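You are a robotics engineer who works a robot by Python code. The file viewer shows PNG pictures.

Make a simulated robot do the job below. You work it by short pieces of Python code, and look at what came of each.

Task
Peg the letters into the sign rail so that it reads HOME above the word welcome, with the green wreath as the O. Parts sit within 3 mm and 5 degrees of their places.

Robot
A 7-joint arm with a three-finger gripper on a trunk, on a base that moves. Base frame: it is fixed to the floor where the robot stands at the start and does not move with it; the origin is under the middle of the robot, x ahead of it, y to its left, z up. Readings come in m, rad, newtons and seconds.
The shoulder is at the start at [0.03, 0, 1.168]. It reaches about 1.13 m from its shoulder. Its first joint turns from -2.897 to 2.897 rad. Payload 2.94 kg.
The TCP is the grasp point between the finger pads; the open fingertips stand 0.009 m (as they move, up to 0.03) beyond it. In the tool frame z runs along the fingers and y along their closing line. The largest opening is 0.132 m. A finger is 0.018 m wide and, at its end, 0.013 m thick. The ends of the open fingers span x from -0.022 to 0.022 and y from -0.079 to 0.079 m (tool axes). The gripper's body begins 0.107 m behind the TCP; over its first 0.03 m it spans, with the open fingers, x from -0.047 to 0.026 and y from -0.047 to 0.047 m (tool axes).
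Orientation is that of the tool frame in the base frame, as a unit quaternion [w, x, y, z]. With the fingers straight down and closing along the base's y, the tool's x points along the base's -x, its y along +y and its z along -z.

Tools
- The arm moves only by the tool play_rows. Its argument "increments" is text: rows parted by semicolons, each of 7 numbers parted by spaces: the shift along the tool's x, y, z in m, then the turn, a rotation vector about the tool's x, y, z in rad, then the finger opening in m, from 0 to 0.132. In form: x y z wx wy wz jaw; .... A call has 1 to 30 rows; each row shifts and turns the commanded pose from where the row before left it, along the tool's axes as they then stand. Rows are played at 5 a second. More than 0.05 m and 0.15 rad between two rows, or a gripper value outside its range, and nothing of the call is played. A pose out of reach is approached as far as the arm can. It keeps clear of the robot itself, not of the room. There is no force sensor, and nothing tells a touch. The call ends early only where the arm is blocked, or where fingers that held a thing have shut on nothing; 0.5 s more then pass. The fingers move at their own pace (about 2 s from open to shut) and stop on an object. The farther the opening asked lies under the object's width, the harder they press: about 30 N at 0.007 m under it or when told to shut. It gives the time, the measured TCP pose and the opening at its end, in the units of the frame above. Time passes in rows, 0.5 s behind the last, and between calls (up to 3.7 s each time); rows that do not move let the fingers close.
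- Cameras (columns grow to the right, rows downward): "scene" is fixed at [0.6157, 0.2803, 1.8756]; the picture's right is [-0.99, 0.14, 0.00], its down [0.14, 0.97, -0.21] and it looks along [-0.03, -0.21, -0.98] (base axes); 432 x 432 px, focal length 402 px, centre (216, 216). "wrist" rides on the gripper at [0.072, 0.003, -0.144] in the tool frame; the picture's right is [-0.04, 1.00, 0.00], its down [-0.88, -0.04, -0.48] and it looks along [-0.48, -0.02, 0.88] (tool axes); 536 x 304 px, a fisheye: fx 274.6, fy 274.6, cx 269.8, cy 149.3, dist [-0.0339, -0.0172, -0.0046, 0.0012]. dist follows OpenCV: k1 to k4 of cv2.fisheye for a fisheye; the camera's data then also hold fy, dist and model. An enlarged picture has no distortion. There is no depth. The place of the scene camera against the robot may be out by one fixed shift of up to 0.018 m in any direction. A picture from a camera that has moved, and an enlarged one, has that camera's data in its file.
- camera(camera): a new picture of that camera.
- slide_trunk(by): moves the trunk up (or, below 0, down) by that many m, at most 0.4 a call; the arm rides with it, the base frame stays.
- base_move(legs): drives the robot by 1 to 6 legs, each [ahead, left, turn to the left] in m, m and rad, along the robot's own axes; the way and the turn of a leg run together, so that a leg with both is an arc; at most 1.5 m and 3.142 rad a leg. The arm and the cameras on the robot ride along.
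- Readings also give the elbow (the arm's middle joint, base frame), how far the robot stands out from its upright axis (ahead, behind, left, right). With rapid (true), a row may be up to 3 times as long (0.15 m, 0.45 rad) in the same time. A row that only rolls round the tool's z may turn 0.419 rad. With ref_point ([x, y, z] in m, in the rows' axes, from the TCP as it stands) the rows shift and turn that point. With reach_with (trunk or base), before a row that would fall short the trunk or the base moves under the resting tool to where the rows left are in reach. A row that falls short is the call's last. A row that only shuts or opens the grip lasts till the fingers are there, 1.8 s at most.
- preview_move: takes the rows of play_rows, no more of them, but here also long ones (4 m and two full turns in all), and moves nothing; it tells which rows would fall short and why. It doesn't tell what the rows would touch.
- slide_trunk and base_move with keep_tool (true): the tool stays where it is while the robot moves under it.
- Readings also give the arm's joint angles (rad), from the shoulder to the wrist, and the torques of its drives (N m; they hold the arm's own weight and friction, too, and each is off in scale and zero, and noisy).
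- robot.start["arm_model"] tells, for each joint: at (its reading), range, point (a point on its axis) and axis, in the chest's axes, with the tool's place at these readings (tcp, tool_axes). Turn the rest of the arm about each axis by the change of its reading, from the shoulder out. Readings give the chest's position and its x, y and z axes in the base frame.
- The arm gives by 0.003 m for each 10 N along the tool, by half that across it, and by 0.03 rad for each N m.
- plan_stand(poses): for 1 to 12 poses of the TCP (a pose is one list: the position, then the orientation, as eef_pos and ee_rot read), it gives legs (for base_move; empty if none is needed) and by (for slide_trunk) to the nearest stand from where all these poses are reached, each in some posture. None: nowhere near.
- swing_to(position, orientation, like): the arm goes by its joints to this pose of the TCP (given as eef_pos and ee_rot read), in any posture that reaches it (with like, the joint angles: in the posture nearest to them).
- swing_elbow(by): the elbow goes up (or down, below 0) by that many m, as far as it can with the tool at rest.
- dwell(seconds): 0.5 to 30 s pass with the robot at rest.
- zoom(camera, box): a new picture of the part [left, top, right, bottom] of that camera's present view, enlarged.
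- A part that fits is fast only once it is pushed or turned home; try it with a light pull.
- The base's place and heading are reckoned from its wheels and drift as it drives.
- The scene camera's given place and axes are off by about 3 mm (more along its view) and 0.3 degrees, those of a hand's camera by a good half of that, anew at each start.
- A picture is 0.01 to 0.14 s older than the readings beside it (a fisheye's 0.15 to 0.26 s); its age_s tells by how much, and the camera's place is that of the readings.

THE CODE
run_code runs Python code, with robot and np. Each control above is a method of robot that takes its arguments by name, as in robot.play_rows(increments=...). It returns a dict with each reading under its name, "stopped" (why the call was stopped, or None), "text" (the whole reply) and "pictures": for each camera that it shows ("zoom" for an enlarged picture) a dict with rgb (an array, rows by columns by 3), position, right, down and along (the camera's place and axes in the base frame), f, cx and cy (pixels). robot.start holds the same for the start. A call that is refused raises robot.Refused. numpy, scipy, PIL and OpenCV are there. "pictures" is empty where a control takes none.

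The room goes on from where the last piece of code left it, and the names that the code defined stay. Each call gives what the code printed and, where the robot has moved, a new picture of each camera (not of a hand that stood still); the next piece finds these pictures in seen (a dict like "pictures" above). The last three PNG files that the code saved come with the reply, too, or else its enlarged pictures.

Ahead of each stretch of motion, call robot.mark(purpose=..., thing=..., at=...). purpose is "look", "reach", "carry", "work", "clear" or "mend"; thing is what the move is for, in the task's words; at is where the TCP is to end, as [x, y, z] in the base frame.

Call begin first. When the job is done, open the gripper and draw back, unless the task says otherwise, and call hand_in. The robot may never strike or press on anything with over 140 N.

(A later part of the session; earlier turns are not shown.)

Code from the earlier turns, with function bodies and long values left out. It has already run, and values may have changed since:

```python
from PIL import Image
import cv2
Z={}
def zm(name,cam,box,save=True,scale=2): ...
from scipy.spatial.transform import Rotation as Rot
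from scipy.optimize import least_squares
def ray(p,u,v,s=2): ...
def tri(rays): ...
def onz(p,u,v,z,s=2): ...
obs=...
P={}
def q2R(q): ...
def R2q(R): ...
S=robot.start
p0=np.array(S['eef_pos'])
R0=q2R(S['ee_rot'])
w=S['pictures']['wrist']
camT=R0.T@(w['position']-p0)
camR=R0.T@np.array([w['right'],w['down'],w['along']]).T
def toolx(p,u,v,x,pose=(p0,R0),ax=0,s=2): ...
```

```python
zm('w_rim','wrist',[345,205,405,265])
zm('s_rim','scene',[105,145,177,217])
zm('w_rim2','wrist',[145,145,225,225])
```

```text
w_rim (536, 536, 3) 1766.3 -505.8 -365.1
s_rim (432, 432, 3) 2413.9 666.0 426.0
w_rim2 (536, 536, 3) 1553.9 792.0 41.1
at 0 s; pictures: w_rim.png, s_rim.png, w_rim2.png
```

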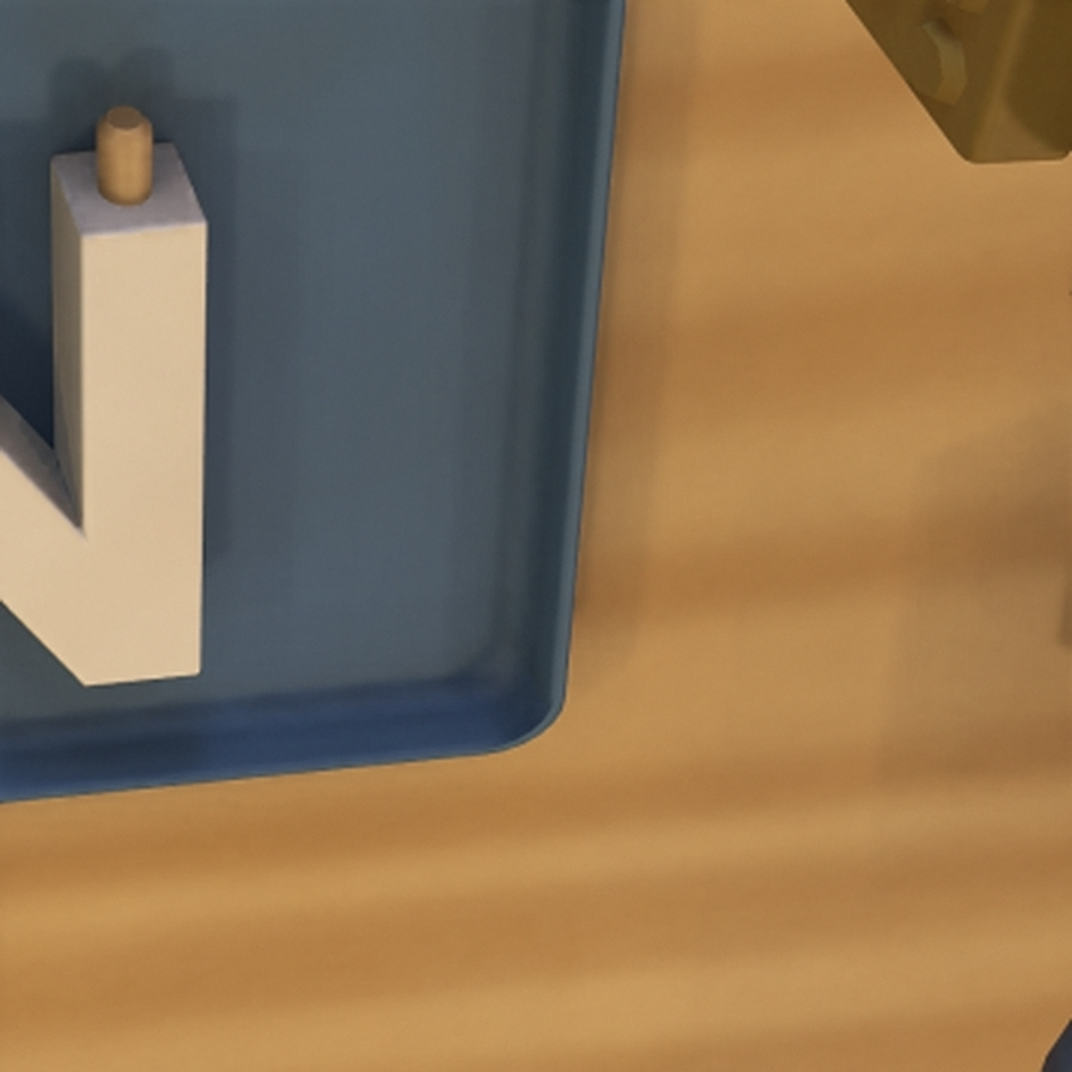

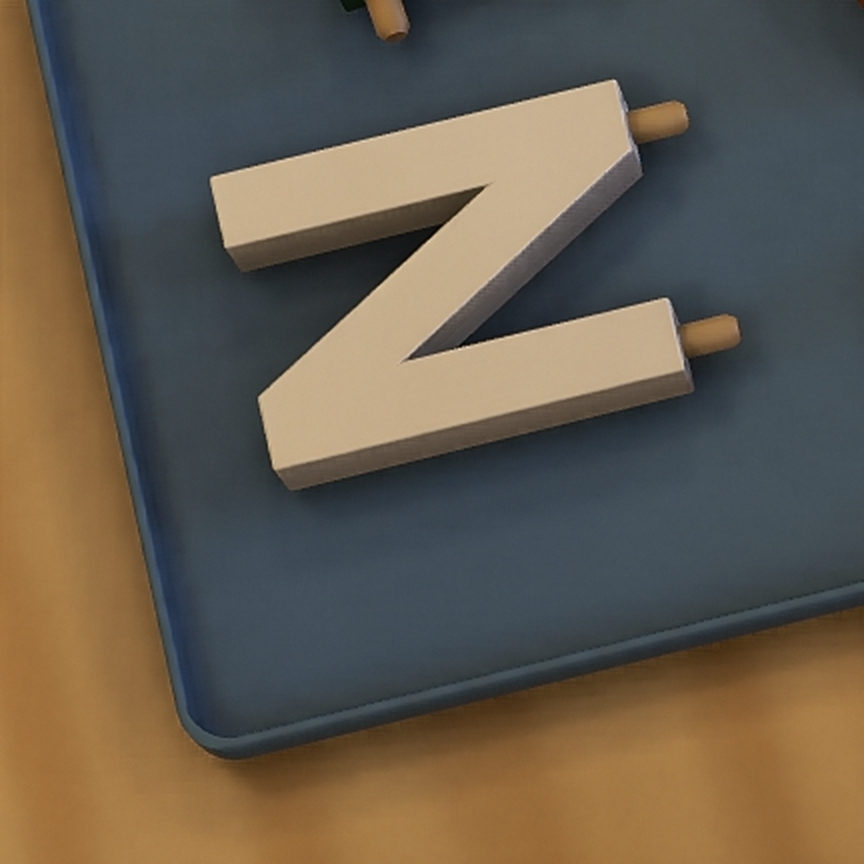

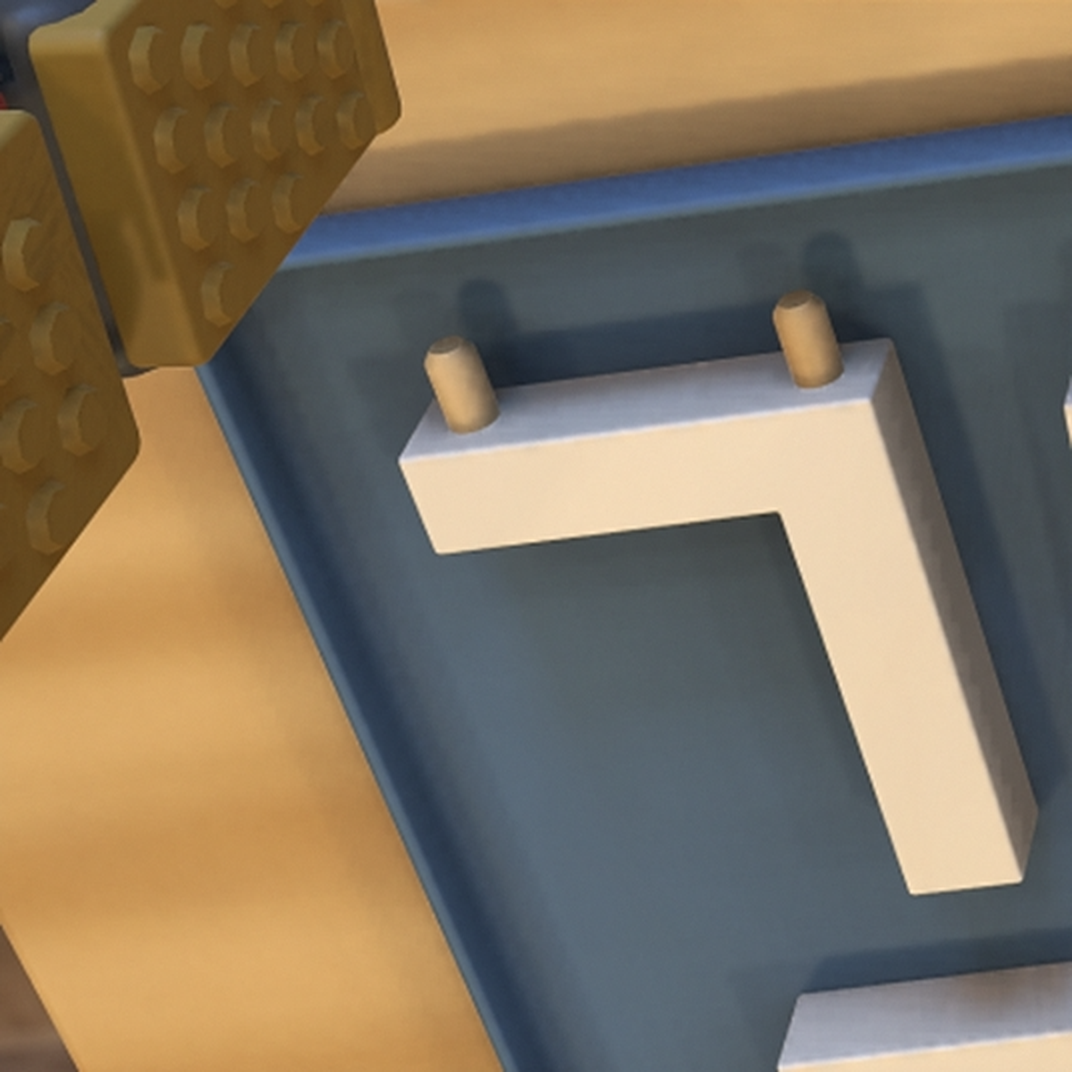

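```python
for k in Z: 
    Z[k]['cam']='scene' if k.startswith('s_') else 'wrist'; Z[k]['view']=0
def camframe(p,X):
    Rc=np.array([p['right'],p['down'],p['along']]).T
    U,_,Vt=np.linalg.svd(Rc);Rc=U@Vt
    o=np.array(p['position'],float)
    if p['cam']=='scene':
        return o+X['sT'],Rc@Rot.from_rotvec(X['sR']).as_matrix()
    o=o+Rc@X['wT'];Rc=Rc@Rot.from_rotvec(X['wR']).as_matrix()
    k='v%d'%p['view']
    if k in X:
        dR=Rot.from_rotvec(X[k][3:]).as_matrix()
        t=VIEW[p['view']][0]
        o=t+dR@(o-t)+X[k][:3];Rc=dR@Rc
    return o,Rc
def proj(p,X,pts,cf=None):
    o,Rc=cf if cf is not None else camframe(p,X)
    c=(np.atleast_2d(pts)-o)@Rc
    return np.c_[p['cx']+p['f']*c[:,0]/c[:,2],p['cy']+p['f']*c[:,1]/c[:,2]]
def cray(p,X,u,v,s=2):
    o,Rc=camframe(p,X);d=Rc@np.array([((u+.5)/s-p['cx'])/p['f'],((v+.5)/s-p['cy'])/p['f'],1]);return o,d/np.linalg.norm(d)
def conz(n,u,v,z,s=2):
    o,d=cray(Z[n],X,u,v,s);return o+d*(z-o[2])/d[2]
VIEW={0:(p0,R0)}
def Rz(a): return Rot.from_rotvec([0,0,a]).as_matrix()
# letter frame: x = reader's right, y = up, z = face normal; origin bottom centre on the face
def lp(X,L,w,u,n=0):
    x,y,a=X[L];return np.array([x,y,X['zt'][0]])+Rz(a)@np.array([w,u,n])
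# rail frame: x = reader's right, y = back, z up, origin top centre
def rp(X,a,b,c=0):
    x,y,z,an=X['rail'];return np.array([x,y,z])+Rz(an)@np.array([a,b,c])
def pt(X,k):
    W,Hh,St,T=X['dim'];pitch,sp,rl,rw,rh=X['rdim']
    if k[0] in 'HMENL' and k[1]=='_':
        c=k[2:]
        w=(W/2-(St if '2' in c else 0))*(1 if c[1]=='r' else -1)
        return lp(X,k[0],w,Hh if c[0]=='t' else 0,-T if c.endswith('_') else 0)
    if k[0]=='h':
        i=int(k[1])-1;return rp(X,(i//2-1.5)*pitch+(i%2-.5)*sp,0)
    if k[0]=='r':
        return rp(X,rl/2*(1 if k[3]=='r' else -1),rw/2*(1 if k[2]=='b' else -1),-rh if len(k)>4 else 0)
OB=[]
for k,o in obs.items():
    if k=='M_v': continue
    for n,u,v in o: OB.append((k,n,u,v))
OB+=[('H_br_','w_H',271,311),('H_br2_','w_H',392,302),('H_bl2_','w_H',621,285),('H_bl_','w_H',744,277),('H_tl_','s_H',213,625),('H_bl_','s_H',608,555),('H_tr2_','s_H',180,422),('H_br2_','s_H',570,354),
('E_tl_','w_E',117,389),('E_tr_','w_E',404,353),('M_tl_','w_M',203,330),('M_br_','s_M',317,666),('M_tr','s_M',705,498),
('N_tr','s_rim',210,177),('N_tl','s_rim',274,469),('N_br','s_rim',615,79),('N_bl','s_rim',686,371),('N_bl2','s_rim',668,298),('N_bl','w_rim',207,222),('N_bl2','w_rim',82,234),('N_tl','w_rim',200,673),('N_bl_','w_rim',173,143),('N_bl2_','w_rim',51,155),
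('L_bl','w_rim2',872,401),('L_br','w_rim2',399,460),('L_tl','w_rim2',1021,880),('L_tl2','w_rim2',911,894),('L_bl_','w_rim2',890,338),('L_tl','s_H',161,235),('L_tl2','s_H',143,165),('L_bl','s_H',547,143),
('h8','s_r1',346.5,207.5),('h7','s_r1',389,402),('h6','s_r1',413.5,515),('h5','s_r1',457,716.5),('r_fr','s_r1',465,71),('r_br','s_r1',187,141),('r_br','w_f2',259,708),('r_fr','w_f2',229,666)][:-1]
X={'sT':np.zeros(3),'sR':np.zeros(3),'wT':np.zeros(3),'wR':np.zeros(3),'zt':np.array([.783]),'dim':np.array([.076,.1,.02,.02]),'rdim':np.array([.088,.056,.38,.08,.036]),
 'H':np.array([.596,-.309,-1.53]),'M':np.array([.641,-.083,1.8]),'E':np.array([.829,-.364,1.7]),'N':np.array([.69,-.12,-1.5]),'L':np.array([.6,-.41,-1.5]),'rail':np.array([.787,.277,.804,-1.46]),'v0':np.zeros(6)}
PRI={'sT':np.full(3,.011),'sR':np.full(3,.004),'wT':np.array([.0015,.0015,.002]),'wR':np.full(3,.0025)}
VPRI=np.array([.0007]*3+[.002]*3)
GOB=[(0,np.array([-.0235,.0815,-.0756]),'s_g',266,621,.0015),(0,np.array([-.0235,.081,-.022]),'s_g',236,741,.0015)]
def solve(X,verbose=True):
    keys=list(X);sz=[len(X[k]) for k in keys]
    def un(v): return dict(zip(keys,np.split(v,np.cumsum(sz)[:-1])))
    def res(v):
        Y=un(v);r=[];cf={}
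        for k,n,u,vv in OB:
            if n not in cf: cf[n]=camframe(Z[n],Y)
            r+=list((proj(Z[n],Y,pt(Y,k),cf[n])[0]-[(u+.5)/2,(vv+.5)/2])/.5)
        for vw,q,n,u,vv,sg in GOB:
            pw=VIEW[vw][0]+VIEW[vw][1]@q
            r+=list((proj(Z[n],Y,pw)[0]-[(u+.5)/2,(vv+.5)/2])/(sg*Z[n]['f']))
        for k in keys:
            if k in PRI: r+=list(Y[k]/PRI[k])
            if k[0]=='v': r+=list(Y[k]/VPRI)
        return np.array(r)
    s=least_squares(res,np.concatenate([X[k] for k in keys]),x_scale=.01,loss='soft_l1',f_scale=2)
    Y=un(s.x);sd=un(np.sqrt(np.diag(np.linalg.pinv(s.jac.T@s.jac))))
    if verbose:
        for k in keys: print(k,Y[k],'+-',sd[k])
        r=s.fun[:2*len(OB)].reshape(-1,2);print('rms',np.sqrt((r**2).mean()))
        for o,e in zip(OB,r):
            if np.abs(e).max()>2.2: print(o,e)
    return Y
X=solve(X)
```

```text
sT [-0.0057  0.0176  0.0062] +- [0.0028 0.005  0.0081]
sR [ 0.0048 -0.0034 -0.0002] +- [0.0016 0.0017 0.0025]
wT [0.0005 0.0004 0.002 ] +- [0.0013 0.0013 0.0018]
wR [-0.0002 -0.0009  0.0003] +- [0.0017 0.0018 0.0021]
zt [0.7798] +- [0.0037]
dim [0.076  0.1002 0.0193 0.0173] +- [0.0008 0.001  0.0002 0.0002]
rdim [0.0885 0.0564 0.382  0.0804 0.0348] +- [0.0009 0.0006 0.0038 0.0008 0.0005]
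H [ 0.5954 -0.3062 -1.5308] +- [0.0021 0.0018 0.0026]
M [ 0.642  -0.0787  1.7979] +- [0.0025 0.0018 0.0028]
E [ 0.8305 -0.3629  1.6885] +- [0.0043 0.0024 0.0031]
N [ 0.719  -0.1214 -1.4658] +- [0.0033 0.0017 0.0029]
L [ 0.5985 -0.412  -1.4635] +- [0.0022 0.0026 0.0029]
rail [ 0.7898  0.286   0.7964 -1.4616] +- [0.0041 0.005  0.0036 0.0026]
v0 [ 0.0002  0.0001 -0.0002 -0.0005  0.     -0.0005] +- [0.0007 0.0007 0.0007 0.0016 0.0016 0.0019]
rms 1.1337121375465407
('H_bl2', 'w_H', 615, 346) [2.8131 0.0511]
('H_tl2', 'w_H', 679, 835) [2.4138 0.9088]
('M_bl2', 's_M', 227, 432) [3.4181 2.7019]
('M_bl2', 'w_M', 406, 815) [ 3.6    -1.0969]
('M_br2', 's_M', 286, 577) [-1.1918 -3.3526]
('M_br2', 'w_M', 622, 768) [-5.384   1.8562]
('L_bl', 'w_rim2', 872, 401) [-2.7357 -1.9521]
('r_br', 'w_f2', 259, 708) [-0.5051  2.8033]
at 0 s; pictures: none, as the robot has not moved
```

```python
OB=[o for o in OB if o[0] not in('M_bl2','M_br2')]
X=solve(X)
def plane(n,a,b):
    o,d1=cray(Z[n],X,*a);o,d2=cray(Z[n],X,*b);nn=np.cross(d1,d2);return o,nn/np.linalg.norm(nn)
def hit(n,u,v,pl):
    o,d=cray(Z[n],X,u,v);return o+d*((pl[0]-o)@pl[1])/(d@pl[1])
pl=plane('w_H',(0,166),(1071,21))
print('near rim top inner',hit('s_H',641,0,pl),hit('s_H',863,790,pl))
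pl=plane('w_rim',(0,803),(490,753))
print('far rim top outer',hit('s_rim',25,0,pl),hit('s_rim',176,700,pl))
pl=plane('w_rim',(626,0),(567,690))
print('left rim top outer',hit('s_rim',260,740,pl),hit('s_rim',863,590,pl))
def ortho(names,z,x0,x1,y0,y1,res=.0004):
    xs=np.arange(x1,x0,-res);ys=np.arange(y1,y0,-res)
    G=np.stack(np.meshgrid(xs,ys,indexing='ij'),-1);pts=np.c_[G.reshape(-1,2),np.full(G.shape[0]*G.shape[1],z)]
    out=np.zeros(G.shape[:2]+(3,),np.uint8)
    for n in names:
        uv=(proj(Z[n],X,pts)-.5).reshape(G.shape).astype(np.float32);h,w_=Z[n]['rgb'].shape[:2]
        im=cv2.remap(Z[n]['rgb'],uv[...,0],uv[...,1],cv2.INTER_CUBIC)
        m=(uv[...,0]>1)&(uv[...,0]<w_-2)&(uv[...,1]>1)&(uv[...,1]<h-2);out[m]=im[m]
    return out,lambda p:(int(round((y1-p[1])/res)),int(round((x1-p[0])/res)))
im,f=ortho(['s_all','s_E','s_rim','s_H','s_M'],X['zt'][0],.5,.9,-.48,0.02,.0004)
for L in 'HM':
    for sgn in(-1,1):
        cv2.polylines(im,[np.array([f(lp(X,L,sgn*a,b)) for a,b in[(.042,.05),(.056,.05),(.056,.094),(.042,.094)]])],True,(255,0,0),1)
Image.fromarray(im).save('o.png')
```

```text
sT [-0.0055  0.0173  0.0067] +- [0.0029 0.005  0.0081]
sR [ 0.0043 -0.0033 -0.0002] +- [0.0017 0.0017 0.0025]
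wT [0.0005 0.0004 0.0021] +- [0.0013 0.0013 0.0018]
wR [-0.0004 -0.0008  0.0003] +- [0.0017 0.0018 0.0021]
zt [0.7798] +- [0.0037]
dim [0.076  0.1002 0.0194 0.0172] +- [0.0008 0.001  0.0002 0.0002]
rdim [0.0886 0.0564 0.3822 0.0804 0.0348] +- [0.0009 0.0006 0.0039 0.0008 0.0005]
H [ 0.5954 -0.3061 -1.5309] +- [0.0021 0.0018 0.0026]
M [ 0.6421 -0.0786  1.7976] +- [0.0026 0.0018 0.0028]
E [ 0.8306 -0.3627  1.6884] +- [0.0044 0.0024 0.0031]
N [ 0.719  -0.1212 -1.4662] +- [0.0033 0.0017 0.0029]
L [ 0.5986 -0.4118 -1.4629] +- [0.0022 0.0026 0.0029]
rail [ 0.79    0.2863  0.7964 -1.4616] +- [0.0041 0.005  0.0036 0.0026]
v0 [ 0.0002  0.0001 -0.0002 -0.0005 -0.0001 -0.0005] +- [0.0007 0.0007 0.0007 0.0016 0.0016 0.0019]
rms 0.907138571542017
('N_bl2', 's_rim', 668, 298) [-1.048  -2.2446]
('N_bl2', 'w_rim', 82, 234) [-2.7907  1.2139]
('N_bl_', 'w_rim', 173, 143) [ 2.2948 -1.0936]
('L_bl', 'w_rim2', 872, 401) [-2.7036 -2.0569]
('r_br', 'w_f2', 259, 708) [-0.5839  2.8116]
near rim top inner [ 0.5653 -0.4141  0.7744] [ 0.5403 -0.1908  0.7754]
far rim top outer [ 0.8648 -0.2034  0.7735] [ 0.8443 -0.0216  0.7739]
left rim top outer [ 0.8254 -0.0089  0.7743] [ 0.6798 -0.0249  0.7743]
at 0 s; pictures: o.png
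```

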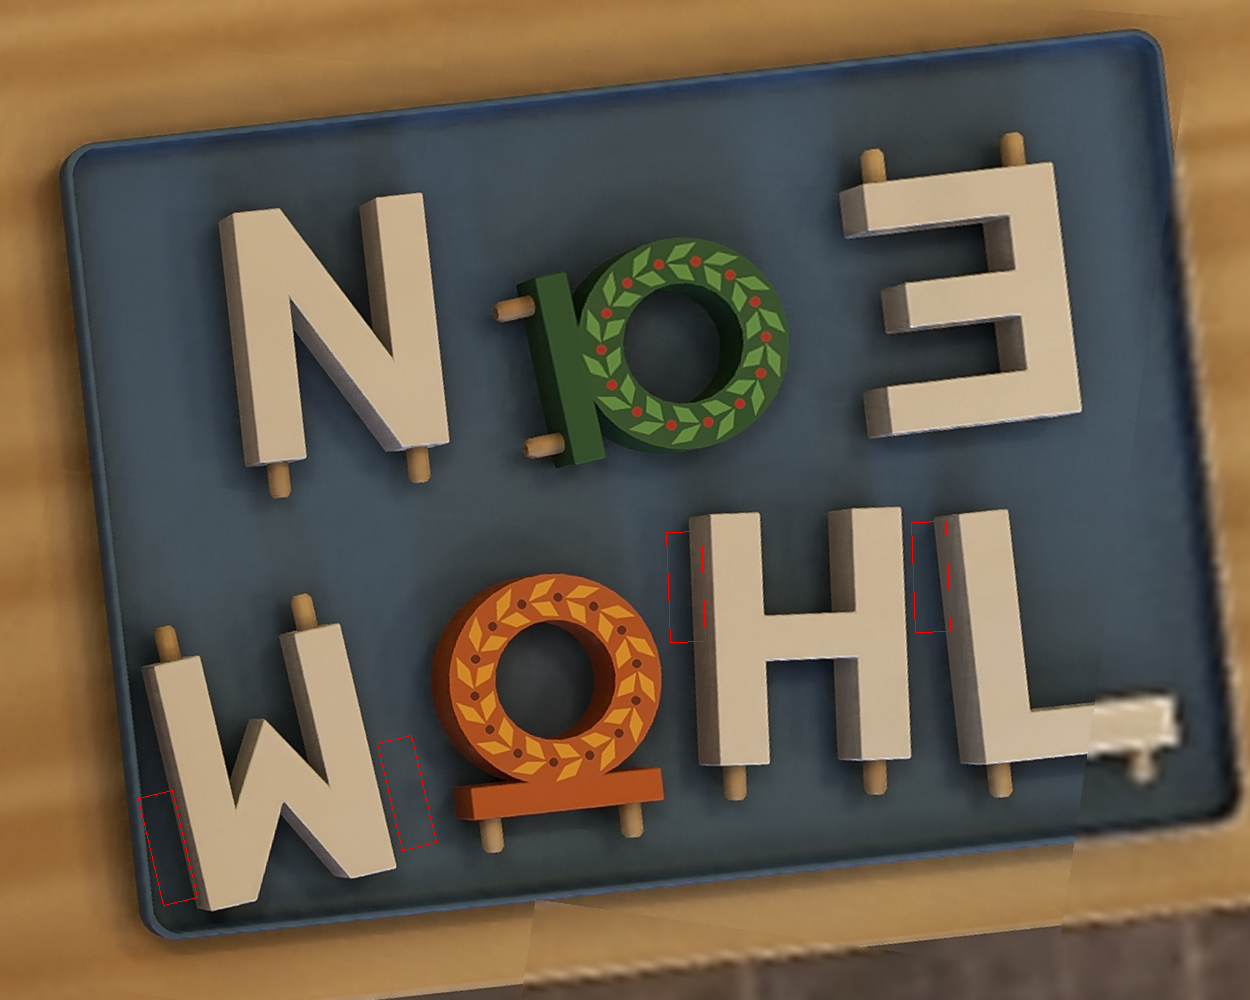

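```python
from scipy.spatial.transform import Slerp
def tipL(op): return .009+np.sqrt(.062**2-(op/2-.0195)**2)-.041
def Tm(R,p): T=np.eye(4);T[:3,:3]=R;T[:3,3]=p;return T
inv=np.linalg.inv
def Tlet(L): x,y,a=X[L];return Tm(Rz(a),[x,y,X['zt'][0]])
def Tslot(i):
    R=Rz(X['rail'][3])@np.array([[1,0,0],[0,0,-1],[0,1,0]])
    return Tm(R,rp(X,(i-1.5)*X['rdim'][0],-X['dim'][3]/2))
def Gwide(ug=.073,th=np.radians(15),clr=.002,w=0):
    z=np.array([0,-np.sin(th),-np.cos(th)]);y=np.array([-1.,0,0]);x=np.cross(y,z)
    tip=np.array([w,ug,-X['dim'][3]+clr+.022*np.sin(th)])
    return Tm(np.c_[x,y,z],tip-tipL(.074)*z)
def Gtop(ug=.0905,clr=.002,w=0):
    z=np.array([0,0,-1.]);y=np.array([0,1.,0]);x=np.cross(y,z)
    return Tm(np.c_[x,y,z],np.array([w,ug,-X['dim'][3]+clr+.030]))
def up(T,h): T=T.copy();T[2,3]+=h;return T
def back(T,d): return T@Tm(np.eye(3),[0,0,-d])
def rows_from(T0,Ts,jaws):
    out=[]
    for T,j in zip(Ts,jaws):
        D=inv(T0)@T;out.append(list(D[:3,3])+list(Rot.from_matrix(D[:3,:3]).as_rotvec())+[j]);T0=T
    return out
def txt(rows): return '; '.join(' '.join('%.5f'%v for v in r) for r in rows)
def Tread(r): return Tm(q2R(r['ee_rot']),r['eef_pos'])
cur=Tread(S);last=S
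seq=[]
for L,i in(('H',0),('M',2)):
    g=Tlet(L)@Gwide();pl=Tslot(i)@Gwide();print(L,g[:3,3],pl[:3,3])
    seq+=[g,up(g,.1),up(pl,.05),pl,up(back(pl,.06),.1)]
r=robot.preview_move(increments=txt(rows_from(cur,seq[:8],[.085]*10)));print(r['text'])
gE=Tlet('E')@Gtop();pE=Tslot(3)@Gtop();pO=Tslot(1)@Gtop()
r=robot.plan_stand(poses=[list(map(float,T[:3,3]))+R2q(T[:3,:3]) for T in [seq[0],seq[3],seq[5],seq[8],gE,pE,pO]]);print(r['text'])
```

```text
H [ 0.6755 -0.3029  0.7968] [0.75   0.4156 0.8765]
M [ 0.564  -0.0966  0.7968] [0.7693 0.2394 0.8765]
would fall short: row 8 (row 8: joint 3, 7 at its end (1 is at the shoulder); short by 0.351 m and 2.723 rad; another posture of the arm reaches the last pose; with reach_with the robot looks for a place from which the rows are in reach)
legs: [[0.15, 0.0, 0.0]]
by: 0.0
at 0 s; pictures: scene, wrist
```

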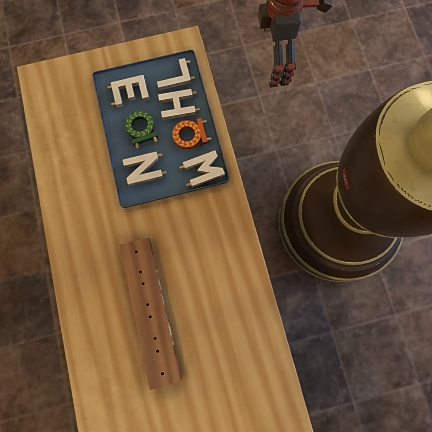

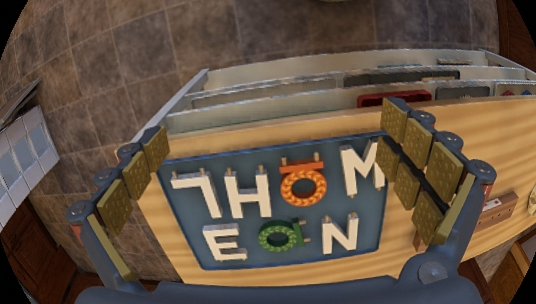

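```python
AM=S['arm_model'];q_at=np.array(AM['at']);rng=np.array(AM['range'])
def Tchest(r): return Tm(np.array(r['chest axes']).T,r['chest position'])
def fk(q,C=None,pts=False):
    T=np.eye(4);PP=[]
    for i in range(7):
        a=np.array(AM['axis'][i]);a/=np.linalg.norm(a);p=np.array(AM['point'][i])
        PP.append((T@np.r_[p,1]))
        R=Rot.from_rotvec(a*(q[i]-q_at[i])).as_matrix();T=T@Tm(R,p-R@p)
    C=Tchest(last) if C is None else C
    T=C@T@Tm(np.array(AM['tool_axes']).T,AM['tcp'])
    return (T,[(C@p)[:3] for p in PP]) if pts else T
def ik(T,q0,C=None,lim=True):
    def f(q):
        F=fk(q,C);return np.r_[(F[:3,3]-T[:3,3]),.3*Rot.from_matrix(F[:3,:3]@T[:3,:3].T).as_rotvec(),.002*(q-q0)]
    lo,hi=rng[:,0].copy(),rng[:,1].copy()
    if not lim: lo[6]=-9;hi[6]=9
    s=least_squares(f,np.clip(q0,lo+1e-3,hi-1e-3),bounds=(lo,hi));return s.x,np.linalg.norm(s.fun[:6])
a=conz('s_E',402,712,X['zt'][0]);b=conz('s_E',633,629,X['zt'][0]);print(a,b,np.linalg.norm(a-b))
X['O']=np.r_[((a+b)/2)[:2],np.arctan2(*(b-a)[1::-1])];print(X['O'])
gO=Tlet('O')@Gtop()
q0=np.array(S['joint angles'])
for nm,T in zip('gH pH gM pM gE pE gO pO'.split(),[seq[0],seq[3],seq[5],seq[8],gE,pE,gO,pO]):
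    qq=q0.copy()
    if nm in('gM','gO'): qq[6]=2.5
    r=robot.plan_stand(poses=[list(map(float,T[:3,3]))+R2q(T[:3,:3])])
    print(nm,T[:3,3],*ik(T,qq),r['text'].replace('\n',' '))
```

```text
[ 0.7885 -0.1934  0.7798] [ 0.7142 -0.2105  0.7798] 0.07628152905298632
[ 0.7513 -0.202  -2.9147]
gH [ 0.6755 -0.3029  0.7968] [ 0.397   1.129   0.1685  0.9536 -0.1213  1.1313 -0.372 ] 5.635766776953062e-05 legs: [[0.075, -0.075, 0.0]] by: 0.0
pH [0.75   0.4156 0.8765] [-0.6963  0.8483  0.5864  1.2788  0.7087 -0.965  -0.2835] 4.9379994028152145e-05 legs: [] by: 0.0
gM [ 0.564  -0.0966  0.7968] [0.2352 0.2156 1.0406 1.463  0.5574 0.2196 2.1468] 7.346266003825254e-05 legs: [] by: 0.0
pM [0.7693 0.2394 0.8765] [-0.4127  0.659   0.8011  1.3773  0.3455 -1.0204 -0.1052] 4.653334409799219e-05 legs: [] by: 0.0
gE [ 0.7407 -0.3733  0.7946] [ 0.4831  1.2183  0.1116  0.8297 -0.0001  0.9817 -2.1714] 7.492348318112327e-05 legs: [[0.15, 0.0, 0.0]] by: 0.0
pE [0.7812 0.1516 0.8869] [-0.2474  0.7108  0.931   1.2692  0.142  -1.3423  1.5383] 5.774349050465562e-05 legs: [] by: 0.0
gO [ 0.7717 -0.2901  0.7946] [0.3723 1.1925 0.1278 0.8601 0.     0.961  2.5424] 6.336644351751163e-05 legs: [[0.15, 0.0, 0.0]] by: 0.0
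pO [0.7619 0.3277 0.8869] [-0.5698  0.7905  0.8718  1.1416  0.4843 -1.2693  1.4158] 5.817896533394913e-05 legs: [] by: 0.0
at 0 s; pictures: scene, wrist
```

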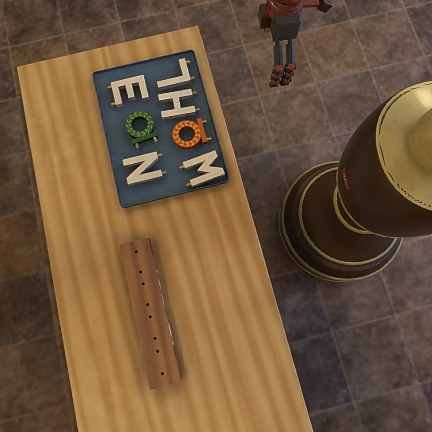

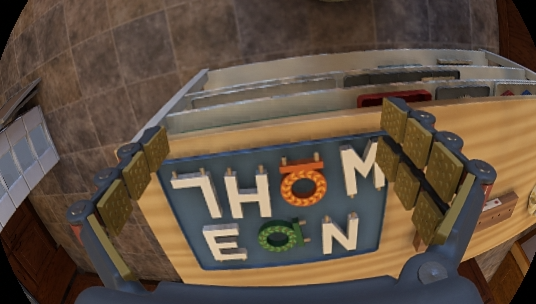

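```python
def jpath(Ta,Tb,qa,qb,n):
    # straight line for the TCP, the turn as the joints would make it
    out=[];Ea=inv(fk(qa))@Ta;Eb=inv(fk(qb))@Tb
    sl=Slerp([0,1],Rot.from_matrix([Ea[:3,:3],Eb[:3,:3]]))
    for s in np.linspace(0,1,n+1)[1:]:
        out.append(Tm(fk(qa+(qb-qa)*s)[:3,:3]@sl(s).as_matrix(),Ta[:3,3]*(1-s)+Tb[:3,3]*s))
    return out
for nm,g,p,j7 in(('E',gE,pE,-2),('O',gO,pO,2.5),('M',seq[5],seq[8],2.3)):
    qq=q0.copy();qq[6]=j7
    qa,_=ik(up(g,.12),qq);qb,_=ik(up(p,.1),q0)
    Ts=jpath(cur,up(g,.12),q0,qa,4)+[g,up(g,.12)]+jpath(up(g,.12),up(p,.1),qa,qb,10)+[p]
    print(nm,robot.preview_move(increments=txt(rows_from(cur,Ts,[.05]*30)))['text'])
```

```text
E would fall short: row 16, 17 (row 16: joint 5 at its end (1 is at the shoulder); short by 0.052 m and 0.314 rad; another posture of the arm reaches the last pose; with reach_with the robot looks for a place from which the rows are in reach)
O would fall short: row 12, 13, 14, 15, 16, 17 (row 12: joint 3, 5 at its end (1 is at the shoulder); short by 0.012 m and 0.035 rad; another posture of the arm reaches the last pose; with reach_with the robot looks for a place from which the rows are in reach)
M every row is in reach
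at 0 s; pictures: scene, wrist
```

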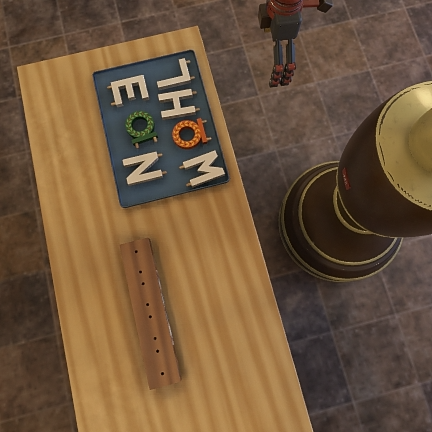

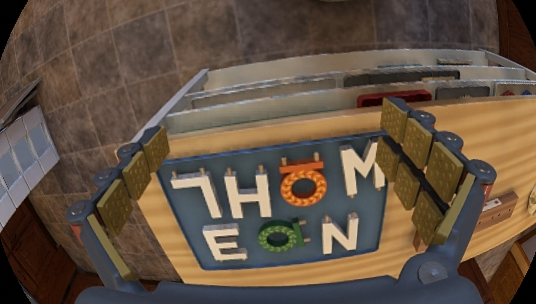

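```python
def sm(s,a=0,b=1):
    s=np.clip((s-a)/(b-a),0,1);return s*s*(3-2*s)
AX=np.array([.030,0.])
def azi(p): return np.arctan2(p[1]-AX[1],p[0]-AX[0])
def eul(T):
    e=Rot.from_matrix(Rz(azi(T[:3,3])).T@T[:3,:3]).as_euler('YXZ');e[0]%=2*np.pi;return e
def bez(P_,s):
    P_=np.array(P_,float)
    while len(P_)>1: P_=P_[:-1]*(1-s)+P_[1:]*s
    return P_[0]
def curve(Ta,Tb,mid=(),tp=(0,1),tr=(0,1),ts=None):
    ea,eb=eul(Ta),eul(Tb)
    def f(s):
        p=bez([Ta[:3,3],*mid,Tb[:3,3]],s)
        b=ea[0]+(eb[0]-ea[0])*sm(s,*tp);d=ea[2]+(eb[2]-ea[2])*sm(s,*tr)
        c=ea[1]+(eb[1]-ea[1])*sm(s,*tp) if ts is None else ea[1]*(1-sm(s,*ts[:2]))+eb[1]*sm(s,*ts[2:])
        return Tm(Rz(azi(p))@Rot.from_euler('YXZ',[b,c,d]).as_matrix(),p)
    return [f(s) for s in np.linspace(0,1,301)]
def line(Ta,Tb,n=60):
    sl=Slerp([0,1],Rot.from_matrix([Ta[:3,:3],Tb[:3,:3]]))
    return [Tm(sl(s).as_matrix(),Ta[:3,3]*(1-s)+Tb[:3,3]*s) for s in np.linspace(0,1,n+1)]
def resample(D,v=.04,w=.13,ramp=3,n=None):
    P_=np.array([T[:3,3] for T in D]);RR=Rot.from_matrix([T[:3,:3] for T in D])
    c=np.r_[0,np.cumsum(np.maximum(np.linalg.norm(np.diff(P_,axis=0),axis=1)/v,(RR[:-1].inv()*RR[1:]).magnitude()/w)+1e-9)]
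    m=1
    while True:
        sp=np.minimum(1,np.minimum(np.arange(1,m+1),np.arange(m,0,-1))/(ramp+1))
        if (n is None and sp.sum()>=c[-1]) or m==n: break
        m+=1
    t=np.minimum(np.cumsum(sp)/sp.sum()*c[-1],c[-1]);sl=Slerp(c,RR)
    return [Tm(sl(x).as_matrix(),[np.interp(x,c,P_[:,i]) for i in range(3)]) for x in t]
LOG=[]
def diff(A,B): return np.r_[(A[:3,3]-B[:3,3])*1e3,np.degrees(Rot.from_matrix(A[:3,:3]@B[:3,:3].T).as_rotvec())].round(2)
def play(Ts,jaw,T0=None):
    global cur,last,cmd
    jaws=[jaw]*len(Ts) if np.isscalar(jaw) else list(jaw)
    T0=cur if T0 is None else T0
    r=robot.play_rows(increments=txt(rows_from(T0,Ts,jaws)))
    last=r;cur=Tread(r);cmd=Ts[-1];LOG.append((cmd,r))
    print(r['text']);print('stopped',r['stopped'],'| read-cmd mm/deg',diff(cur,cmd));return r
def prev(Ts,jaw=.05): print(len(Ts),'rows:',robot.preview_move(increments=txt(rows_from(cur,Ts,[jaw]*len(Ts))))['text'])
def L3(T): return [round(float(v),4) for v in T[:3,3]]
gH=Tlet('H')@Gwide();pre=back(gH,.055)
Ts=resample(curve(cur,pre,[back(gH,.2)[:3,3]],tp=(0,.85),tr=(0,.85)))
prev(Ts)
robot.mark(purpose='reach',thing='letter H',at=L3(gH))
r=play(Ts,.085)
```

```text
13 rows: every row is in reach
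time: 3.8
eef_pos: [0.6912, -0.3042, 0.8546]
ee_rot: [-0.129, -0.022, 0.991, -0.001]
opening: 0.0846
joint angles: [0.393, 1.03, 0.215, 0.918, -0.113, 1.211, -0.386]
joint torques: [-1.89, -41.52, -24.9, -11.13, -0.05, 0.83, -0.04]
elbow: [0.4135, -0.1598, 1.3152]
joints allow a turn about the tool's z of: [3.316, -2.618]
trunk travel left (down, up): [-0.232, 0.308]
robot x, y, heading: [-0.0008, 0.0009, -0.001]
stands out: [0.821, 0.27, 0.271, 0.368]
chest position: [0.0076, -0.0018, 1.1675]
chest axes: [[1.0, 0.0, -0.0063], [0.0, 1.0, 0.0015], [0.0063, -0.0015, 1.0]]
stopped None | read-cmd mm/deg [ 1.51 -1.91  4.64  0.22 -0.16  0.23]
at 4 s; pictures: scene, wrist
```

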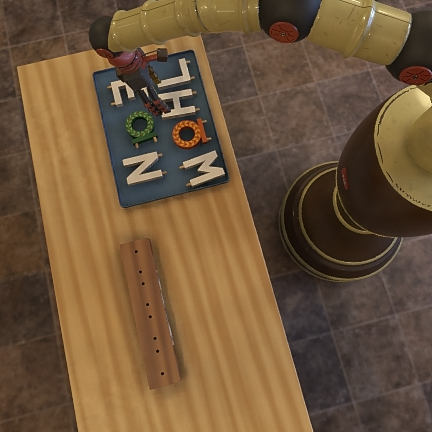

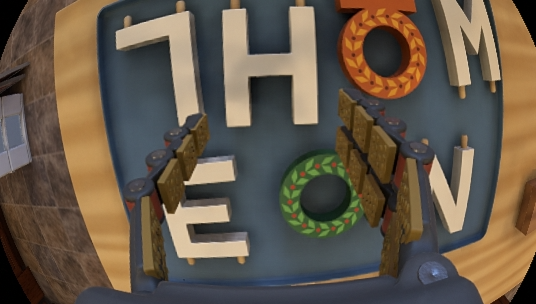

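```python
def camrel(w,T):
    return T[:3,:3].T@(w['position']-T[:3,3]), T[:3,:3].T@np.array([w['right'],w['down'],w['along']]).T
print(*camrel(seen['wrist'],cur)); print(seen['wrist']['position'],seen['scene']['position'])
print('fk-read',diff(fk(np.array(last['joint angles'])),cur),' start',diff(fk(q0,Tchest(S)),Tread(S)))
print(last.keys())
NV=[0]
def newview():
    NV[0]+=1;VIEW[NV[0]]=(cur[:3,3].copy(),cur[:3,:3].copy());return NV[0]
def zz(name,box,save=True):
    cam='scene' if name[0]=='s' else 'wrist'
    p=zm(name,cam,box,save);p['cam']=cam;p['view']=NV[0];return p
newview()
p=zz('w1_H',[195,0,345,150]);print(p['position'])
zz('w1_EO',[170,120,370,290]);zz('w1_M',[400,0,520,250])
```

```text
[ 0.073   0.0038 -0.1434] [[-0.0434 -0.8794 -0.4741]
 [ 0.9991 -0.0372 -0.0224]
 [ 0.0021 -0.4747  0.8801]]
[ 0.6572 -0.3025  1.0119] [0.6157 0.2803 1.8756]
fk-read [-2.14  1.    3.28 -0.11 -0.14  0.07]  start [-2.79 -1.72  2.47 -0.02 -0.4  -0.08]
dict_keys(['stopped', 'text', 'time', 'eef_pos', 'ee_rot', 'opening', 'joint angles', 'joint torques', 'elbow', "joints allow a turn about the tool's z of", 'trunk travel left (down, up)', 'robot x, y, heading', 'stands out', 'chest position', 'chest axes', 'pictures'])
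w1_H (536, 536, 3) 839.7 267.0 533.7
[ 0.6572 -0.3025  1.0119]
w1_EO (536, 536, 3) 621.9 267.2 114.3
w1_M (536, 536, 3) 192.0 124.0 411.6
at 4 s; pictures: w1_H.png, w1_EO.png, w1_M.png
```

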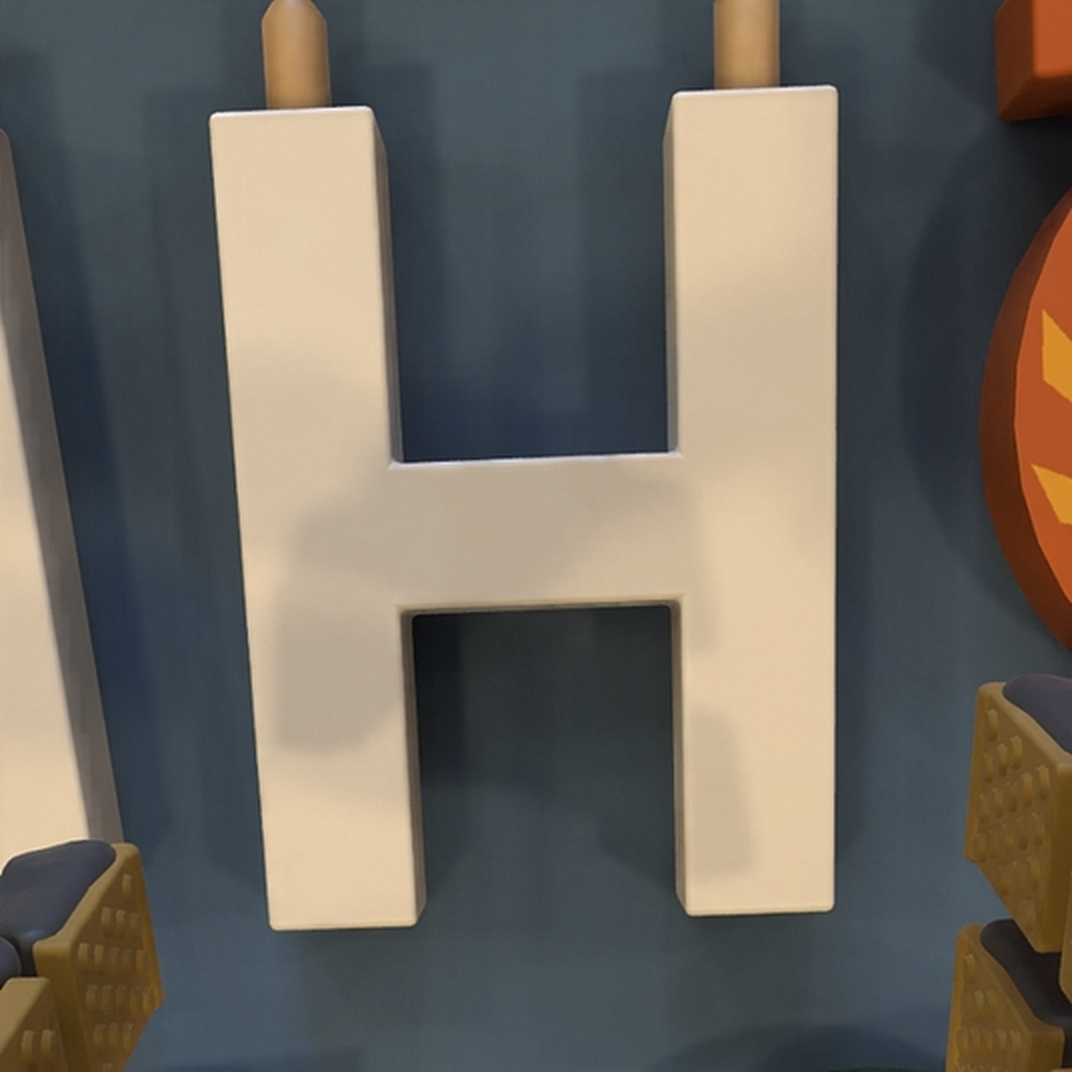

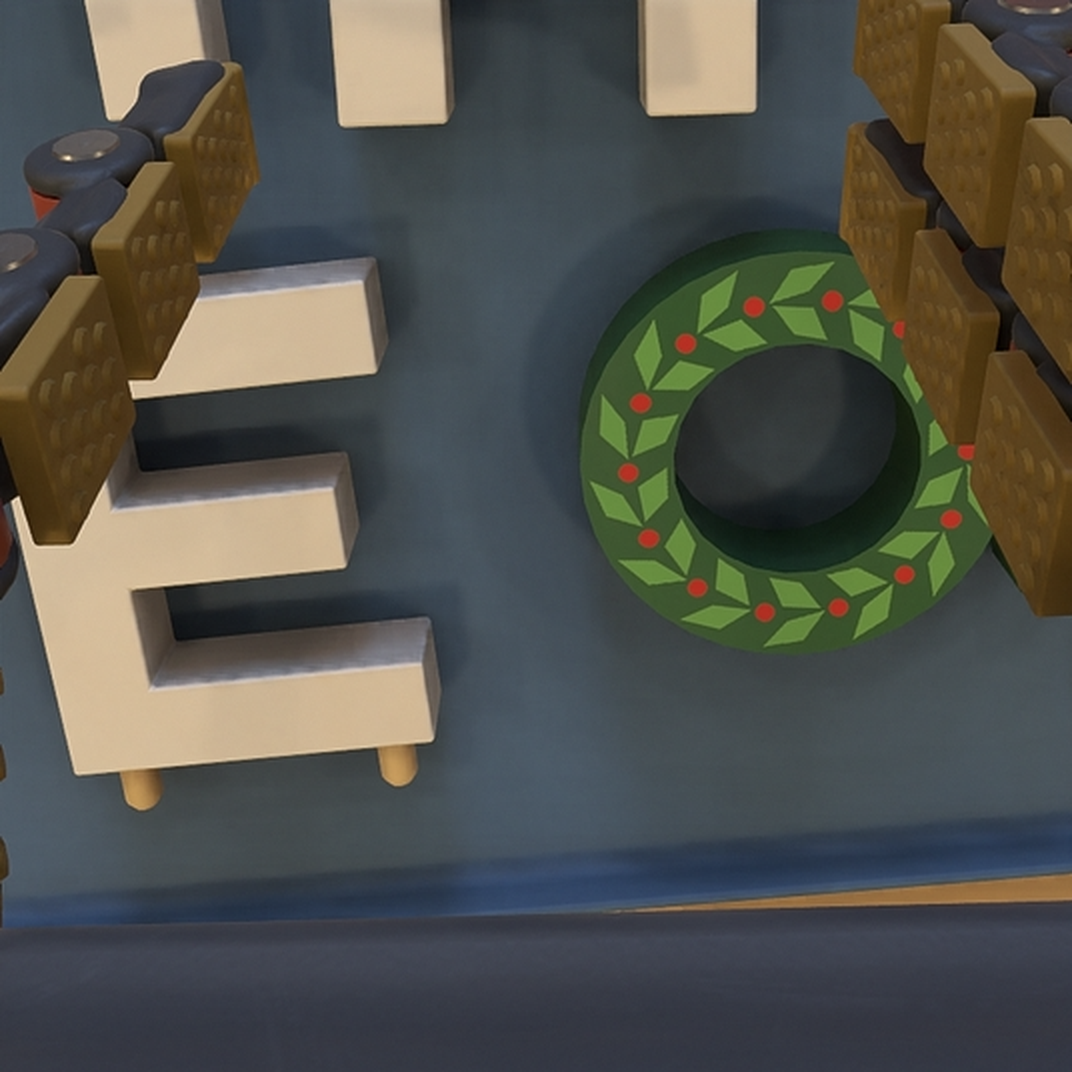

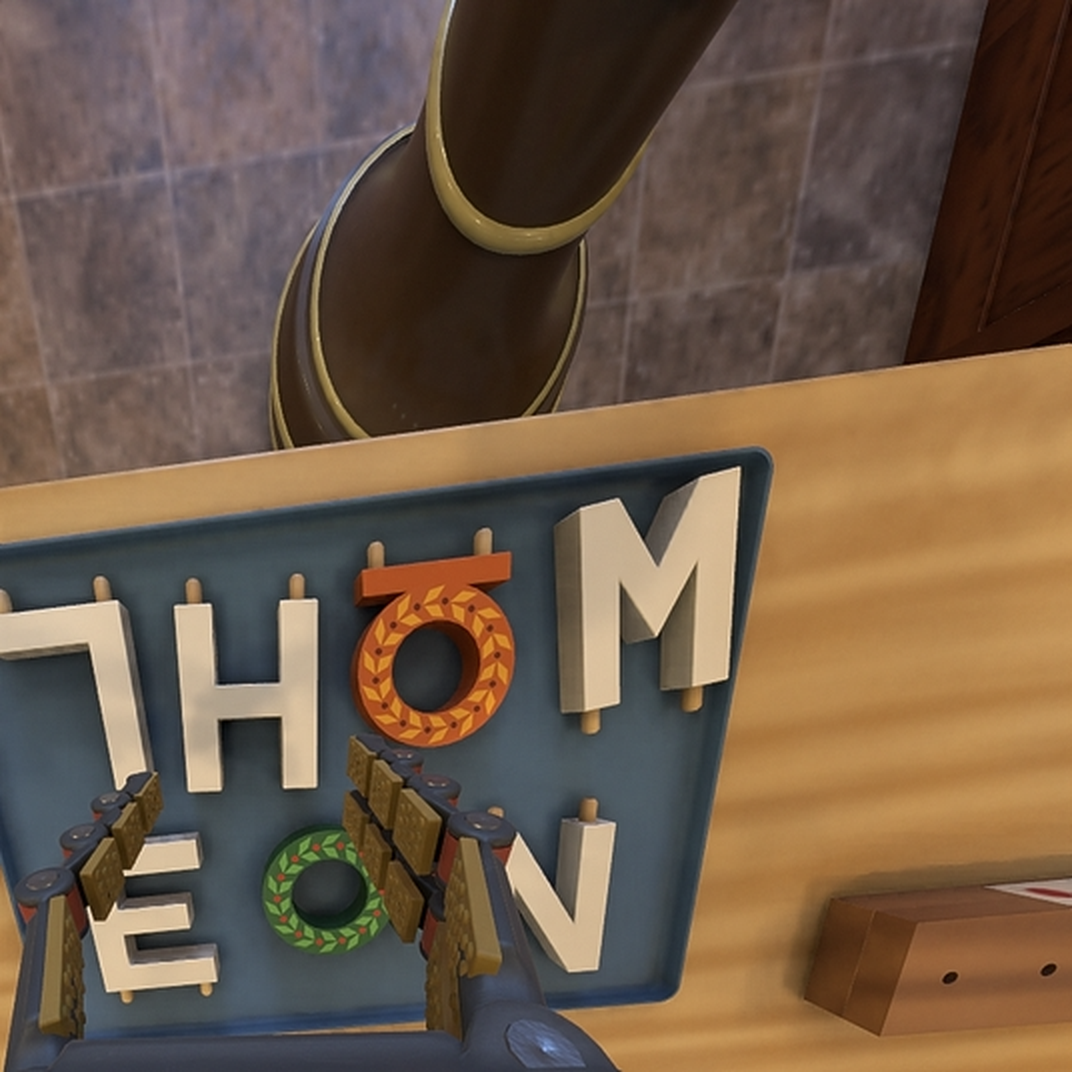

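```python
from scipy import ndimage as ndi
X['v1']=np.zeros(6)
OB+=[('H_br','w1_H',209,114),('H_br2','w1_H',372,106),('H_bl2','w1_H',672,92),('H_bl','w1_H',837,85),('H_tr','w1_H',269,930),('H_tr2','w1_H',417,925),('H_tl2','w1_H',686,916),('H_tl','w1_H',834,911),
('E_bl','w1_EO',75,775),('E_br','w1_EO',433,741),('E_tr','w1_EO',364,277),('E_tr_','w1_EO',375,257),
('M_bl','w1_M',584,712),('M_br','w1_M',728,682),('M_tr','w1_M',741,466),('M_tl','w1_M',580,507),('N_tl','w1_M',598,969),('N_bl','w1_M',615,822),('h8','w1_M',950,977.5),('h7','w1_M',1048,969.5),('r_br','w1_M',881,1035),('r_fr','w1_M',919,922),('r_frb','w1_M',830,897),('r_brb','w1_M',805,999)]
_pt=pt
X['ring']=np.array([.057,.033,0.])
def berry(X,i):
    uc,rb,ph=X['ring'];a=ph+i*2*np.pi/14;return np.array([rb*np.cos(a),uc+rb*np.sin(a),0.0002])
def pt(X,k):
    if k[0]=='b': return lp(X,'O',*berry(X,int(k[1:])))
    if k=='O_bl': return lp(X,'O',-X['dim'][0]/2,0)
    if k=='O_br': return lp(X,'O',X['dim'][0]/2,0)
    return _pt(X,k)
def berries(n):
    im=Z[n]['rgb'].astype(float);m=(im[...,0]>2.0*im[...,1])&(im[...,0]>90)
    lab,k=ndi.label(m);out=[]
    for i in range(1,k+1):
        mm=lab==i
        if 12<mm.sum()<1500:
            ring=ndi.binary_dilation(mm,iterations=5)&~ndi.binary_dilation(mm,iterations=3)
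            if (im[ring][:,1]>im[ring][:,0]).mean()>.97:
                c=ndi.center_of_mass(mm);out.append((c[1]+.5,c[0]+.5))
    return np.array(out)
B=berries('s_E');Bw=np.array([(inv(Tlet('O'))@np.r_[conz('s_E',2*u-.5,2*v-.5,X['zt'][0]),1])[:2] for u,v in B]);c=Bw.mean(0);print(len(B),c,np.linalg.norm(Bw-c,axis=1).mean())
ph=np.angle(np.exp(14j*np.arctan2(*(Bw-c).T[::-1])).mean())/14;X['ring']=np.array([c[1],.033,ph])
for n in('s_E','w_E','w1_EO'):
    pr=proj(Z[n],X,[pt(X,'b%d'%i) for i in range(14)])
    for u,v in berries(n):
        d=np.linalg.norm(pr-[u,v],axis=1);i=d.argmin()
        if d[i]<14: OB.append(('b%d'%i,n,2*u-.5,2*v-.5))
OB+=[('O_bl','s_E',402,712),('O_br','s_E',633,629),('O_bl','w_E',972,562),('O_br','w_E',913,350)]
VPRI=np.array([.0005]*3+[.001]*3)
X=solve(X)
MOUNT=np.array([[-0.043,-0.878,-0.4767],[0.9991,-0.0377,-0.0208],[0.0003,-0.4772,0.8788]]);U,_,Vt=np.linalg.svd(MOUNT);MOUNT=Tm(U@Vt,[.0723,.0028,-.1437])
def Tcam(p):
    Rc=np.array([p['right'],p['down'],p['along']]).T;U,_,Vt=np.linalg.svd(Rc);return Tm(U@Vt,p['position'])@inv(MOUNT)
print(diff(Tcam(Z['w1_H']),cur),diff(Tcam(Z['w_H']),Tread(S)))
print('cam-derived vs cmd from cam-derived start',diff(Tcam(Z['w1_H']),Tcam(Z['w_H'])@inv(Tread(S))@cmd))
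zz('w1_fl',[150,100,220,170]);zz('w1_fr',[325,80,405,170]);zz('s1_g',[105,45,185,125])
```

```text
14 [0.0003 0.0526] 0.033072319167054574
sT [-0.0064  0.011  -0.0023] +- [0.0018 0.0023 0.0034]
sR [ 0.0039 -0.0019 -0.0006] +- [0.0013 0.0014 0.0016]
wT [0.0019 0.0006 0.0042] +- [0.0013 0.0012 0.0018]
wR [-0.0018 -0.0005  0.0001] +- [0.0011 0.001  0.0016]
zt [0.7843] +- [0.0018]
dim [0.0751 0.0991 0.0193 0.017 ] +- [0.0002 0.0002 0.0001 0.0001]
rdim [0.0875 0.0557 0.3776 0.0794 0.0345] +- [0.0002 0.0002 0.001  0.0003 0.0003]
H [ 0.5933 -0.3041 -1.5306] +- [0.001  0.0013 0.0017]
M [ 0.6395 -0.0796  1.7976] +- [0.0011 0.0015 0.002 ]
E [ 0.8255 -0.36    1.6878] +- [0.0014 0.0014 0.0021]
N [ 0.7153 -0.1216 -1.4656] +- [0.0012 0.0015 0.0023]
L [ 0.5964 -0.4085 -1.4621] +- [0.0011 0.0013 0.0023]
rail [ 0.7856  0.2808  0.8001 -1.4617] +- [0.0015 0.0021 0.0018 0.0018]
v0 [ 0.0002 -0.      0.0005 -0.0008  0.0011 -0.0005] +- [0.0005 0.0004 0.0005 0.0008 0.001  0.0008]
O [ 0.7474 -0.2011 -2.9214] +- [0.0012 0.0014 0.0033]
v1 [-0.0002  0.0002 -0.0007  0.0008 -0.0015  0.0003] +- [0.0005 0.0004 0.0005 0.0008 0.0011 0.0008]
ring [0.0518 0.0327 0.082 ] +- [0.0002 0.0001 0.0032]
rms 0.9140274935904354
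('N_bl2', 's_rim', 668, 298) [-0.6067 -3.3974]
('N_bl', 'w_rim', 207, 222) [ 2.8201 -0.882 ]
('N_bl2', 'w_rim', 82, 234) [-3.2519  1.5289]
('N_bl_', 'w_rim', 173, 143) [ 3.1203 -0.9614]
('N_bl2_', 'w_rim', 51, 155) [-2.2622  1.2522]
('L_bl', 'w_rim2', 872, 401) [-2.4673 -2.3824]
('r_br', 'w_f2', 259, 708) [-0.8439  2.5721]
('H_tr', 'w1_H', 269, 930) [ 2.5321 -0.5483]
('E_tr', 'w1_EO', 364, 277) [-0.7032  2.6746]
('M_br', 'w1_M', 728, 682) [-1.132  -3.4912]
[-1.26  0.65 -0.22 -0.1   0.16  0.  ] [ 0.66 -1.64 -0.08  0.09 -0.17  0.01]
cam-derived vs cmd from cam-derived start [-0.99  0.    3.69  0.02  0.17  0.22]
w1_fl (536, 536, 3) 1830.3 871.8 372.9
w1_fr (536, 536, 3) 1449.7 -285.1 414.8
s1_g (432, 432, 3) 2172.5 599.4 923.4
at 4 s; pictures: w1_fl.png, w1_fr.png, s1_g.png
```

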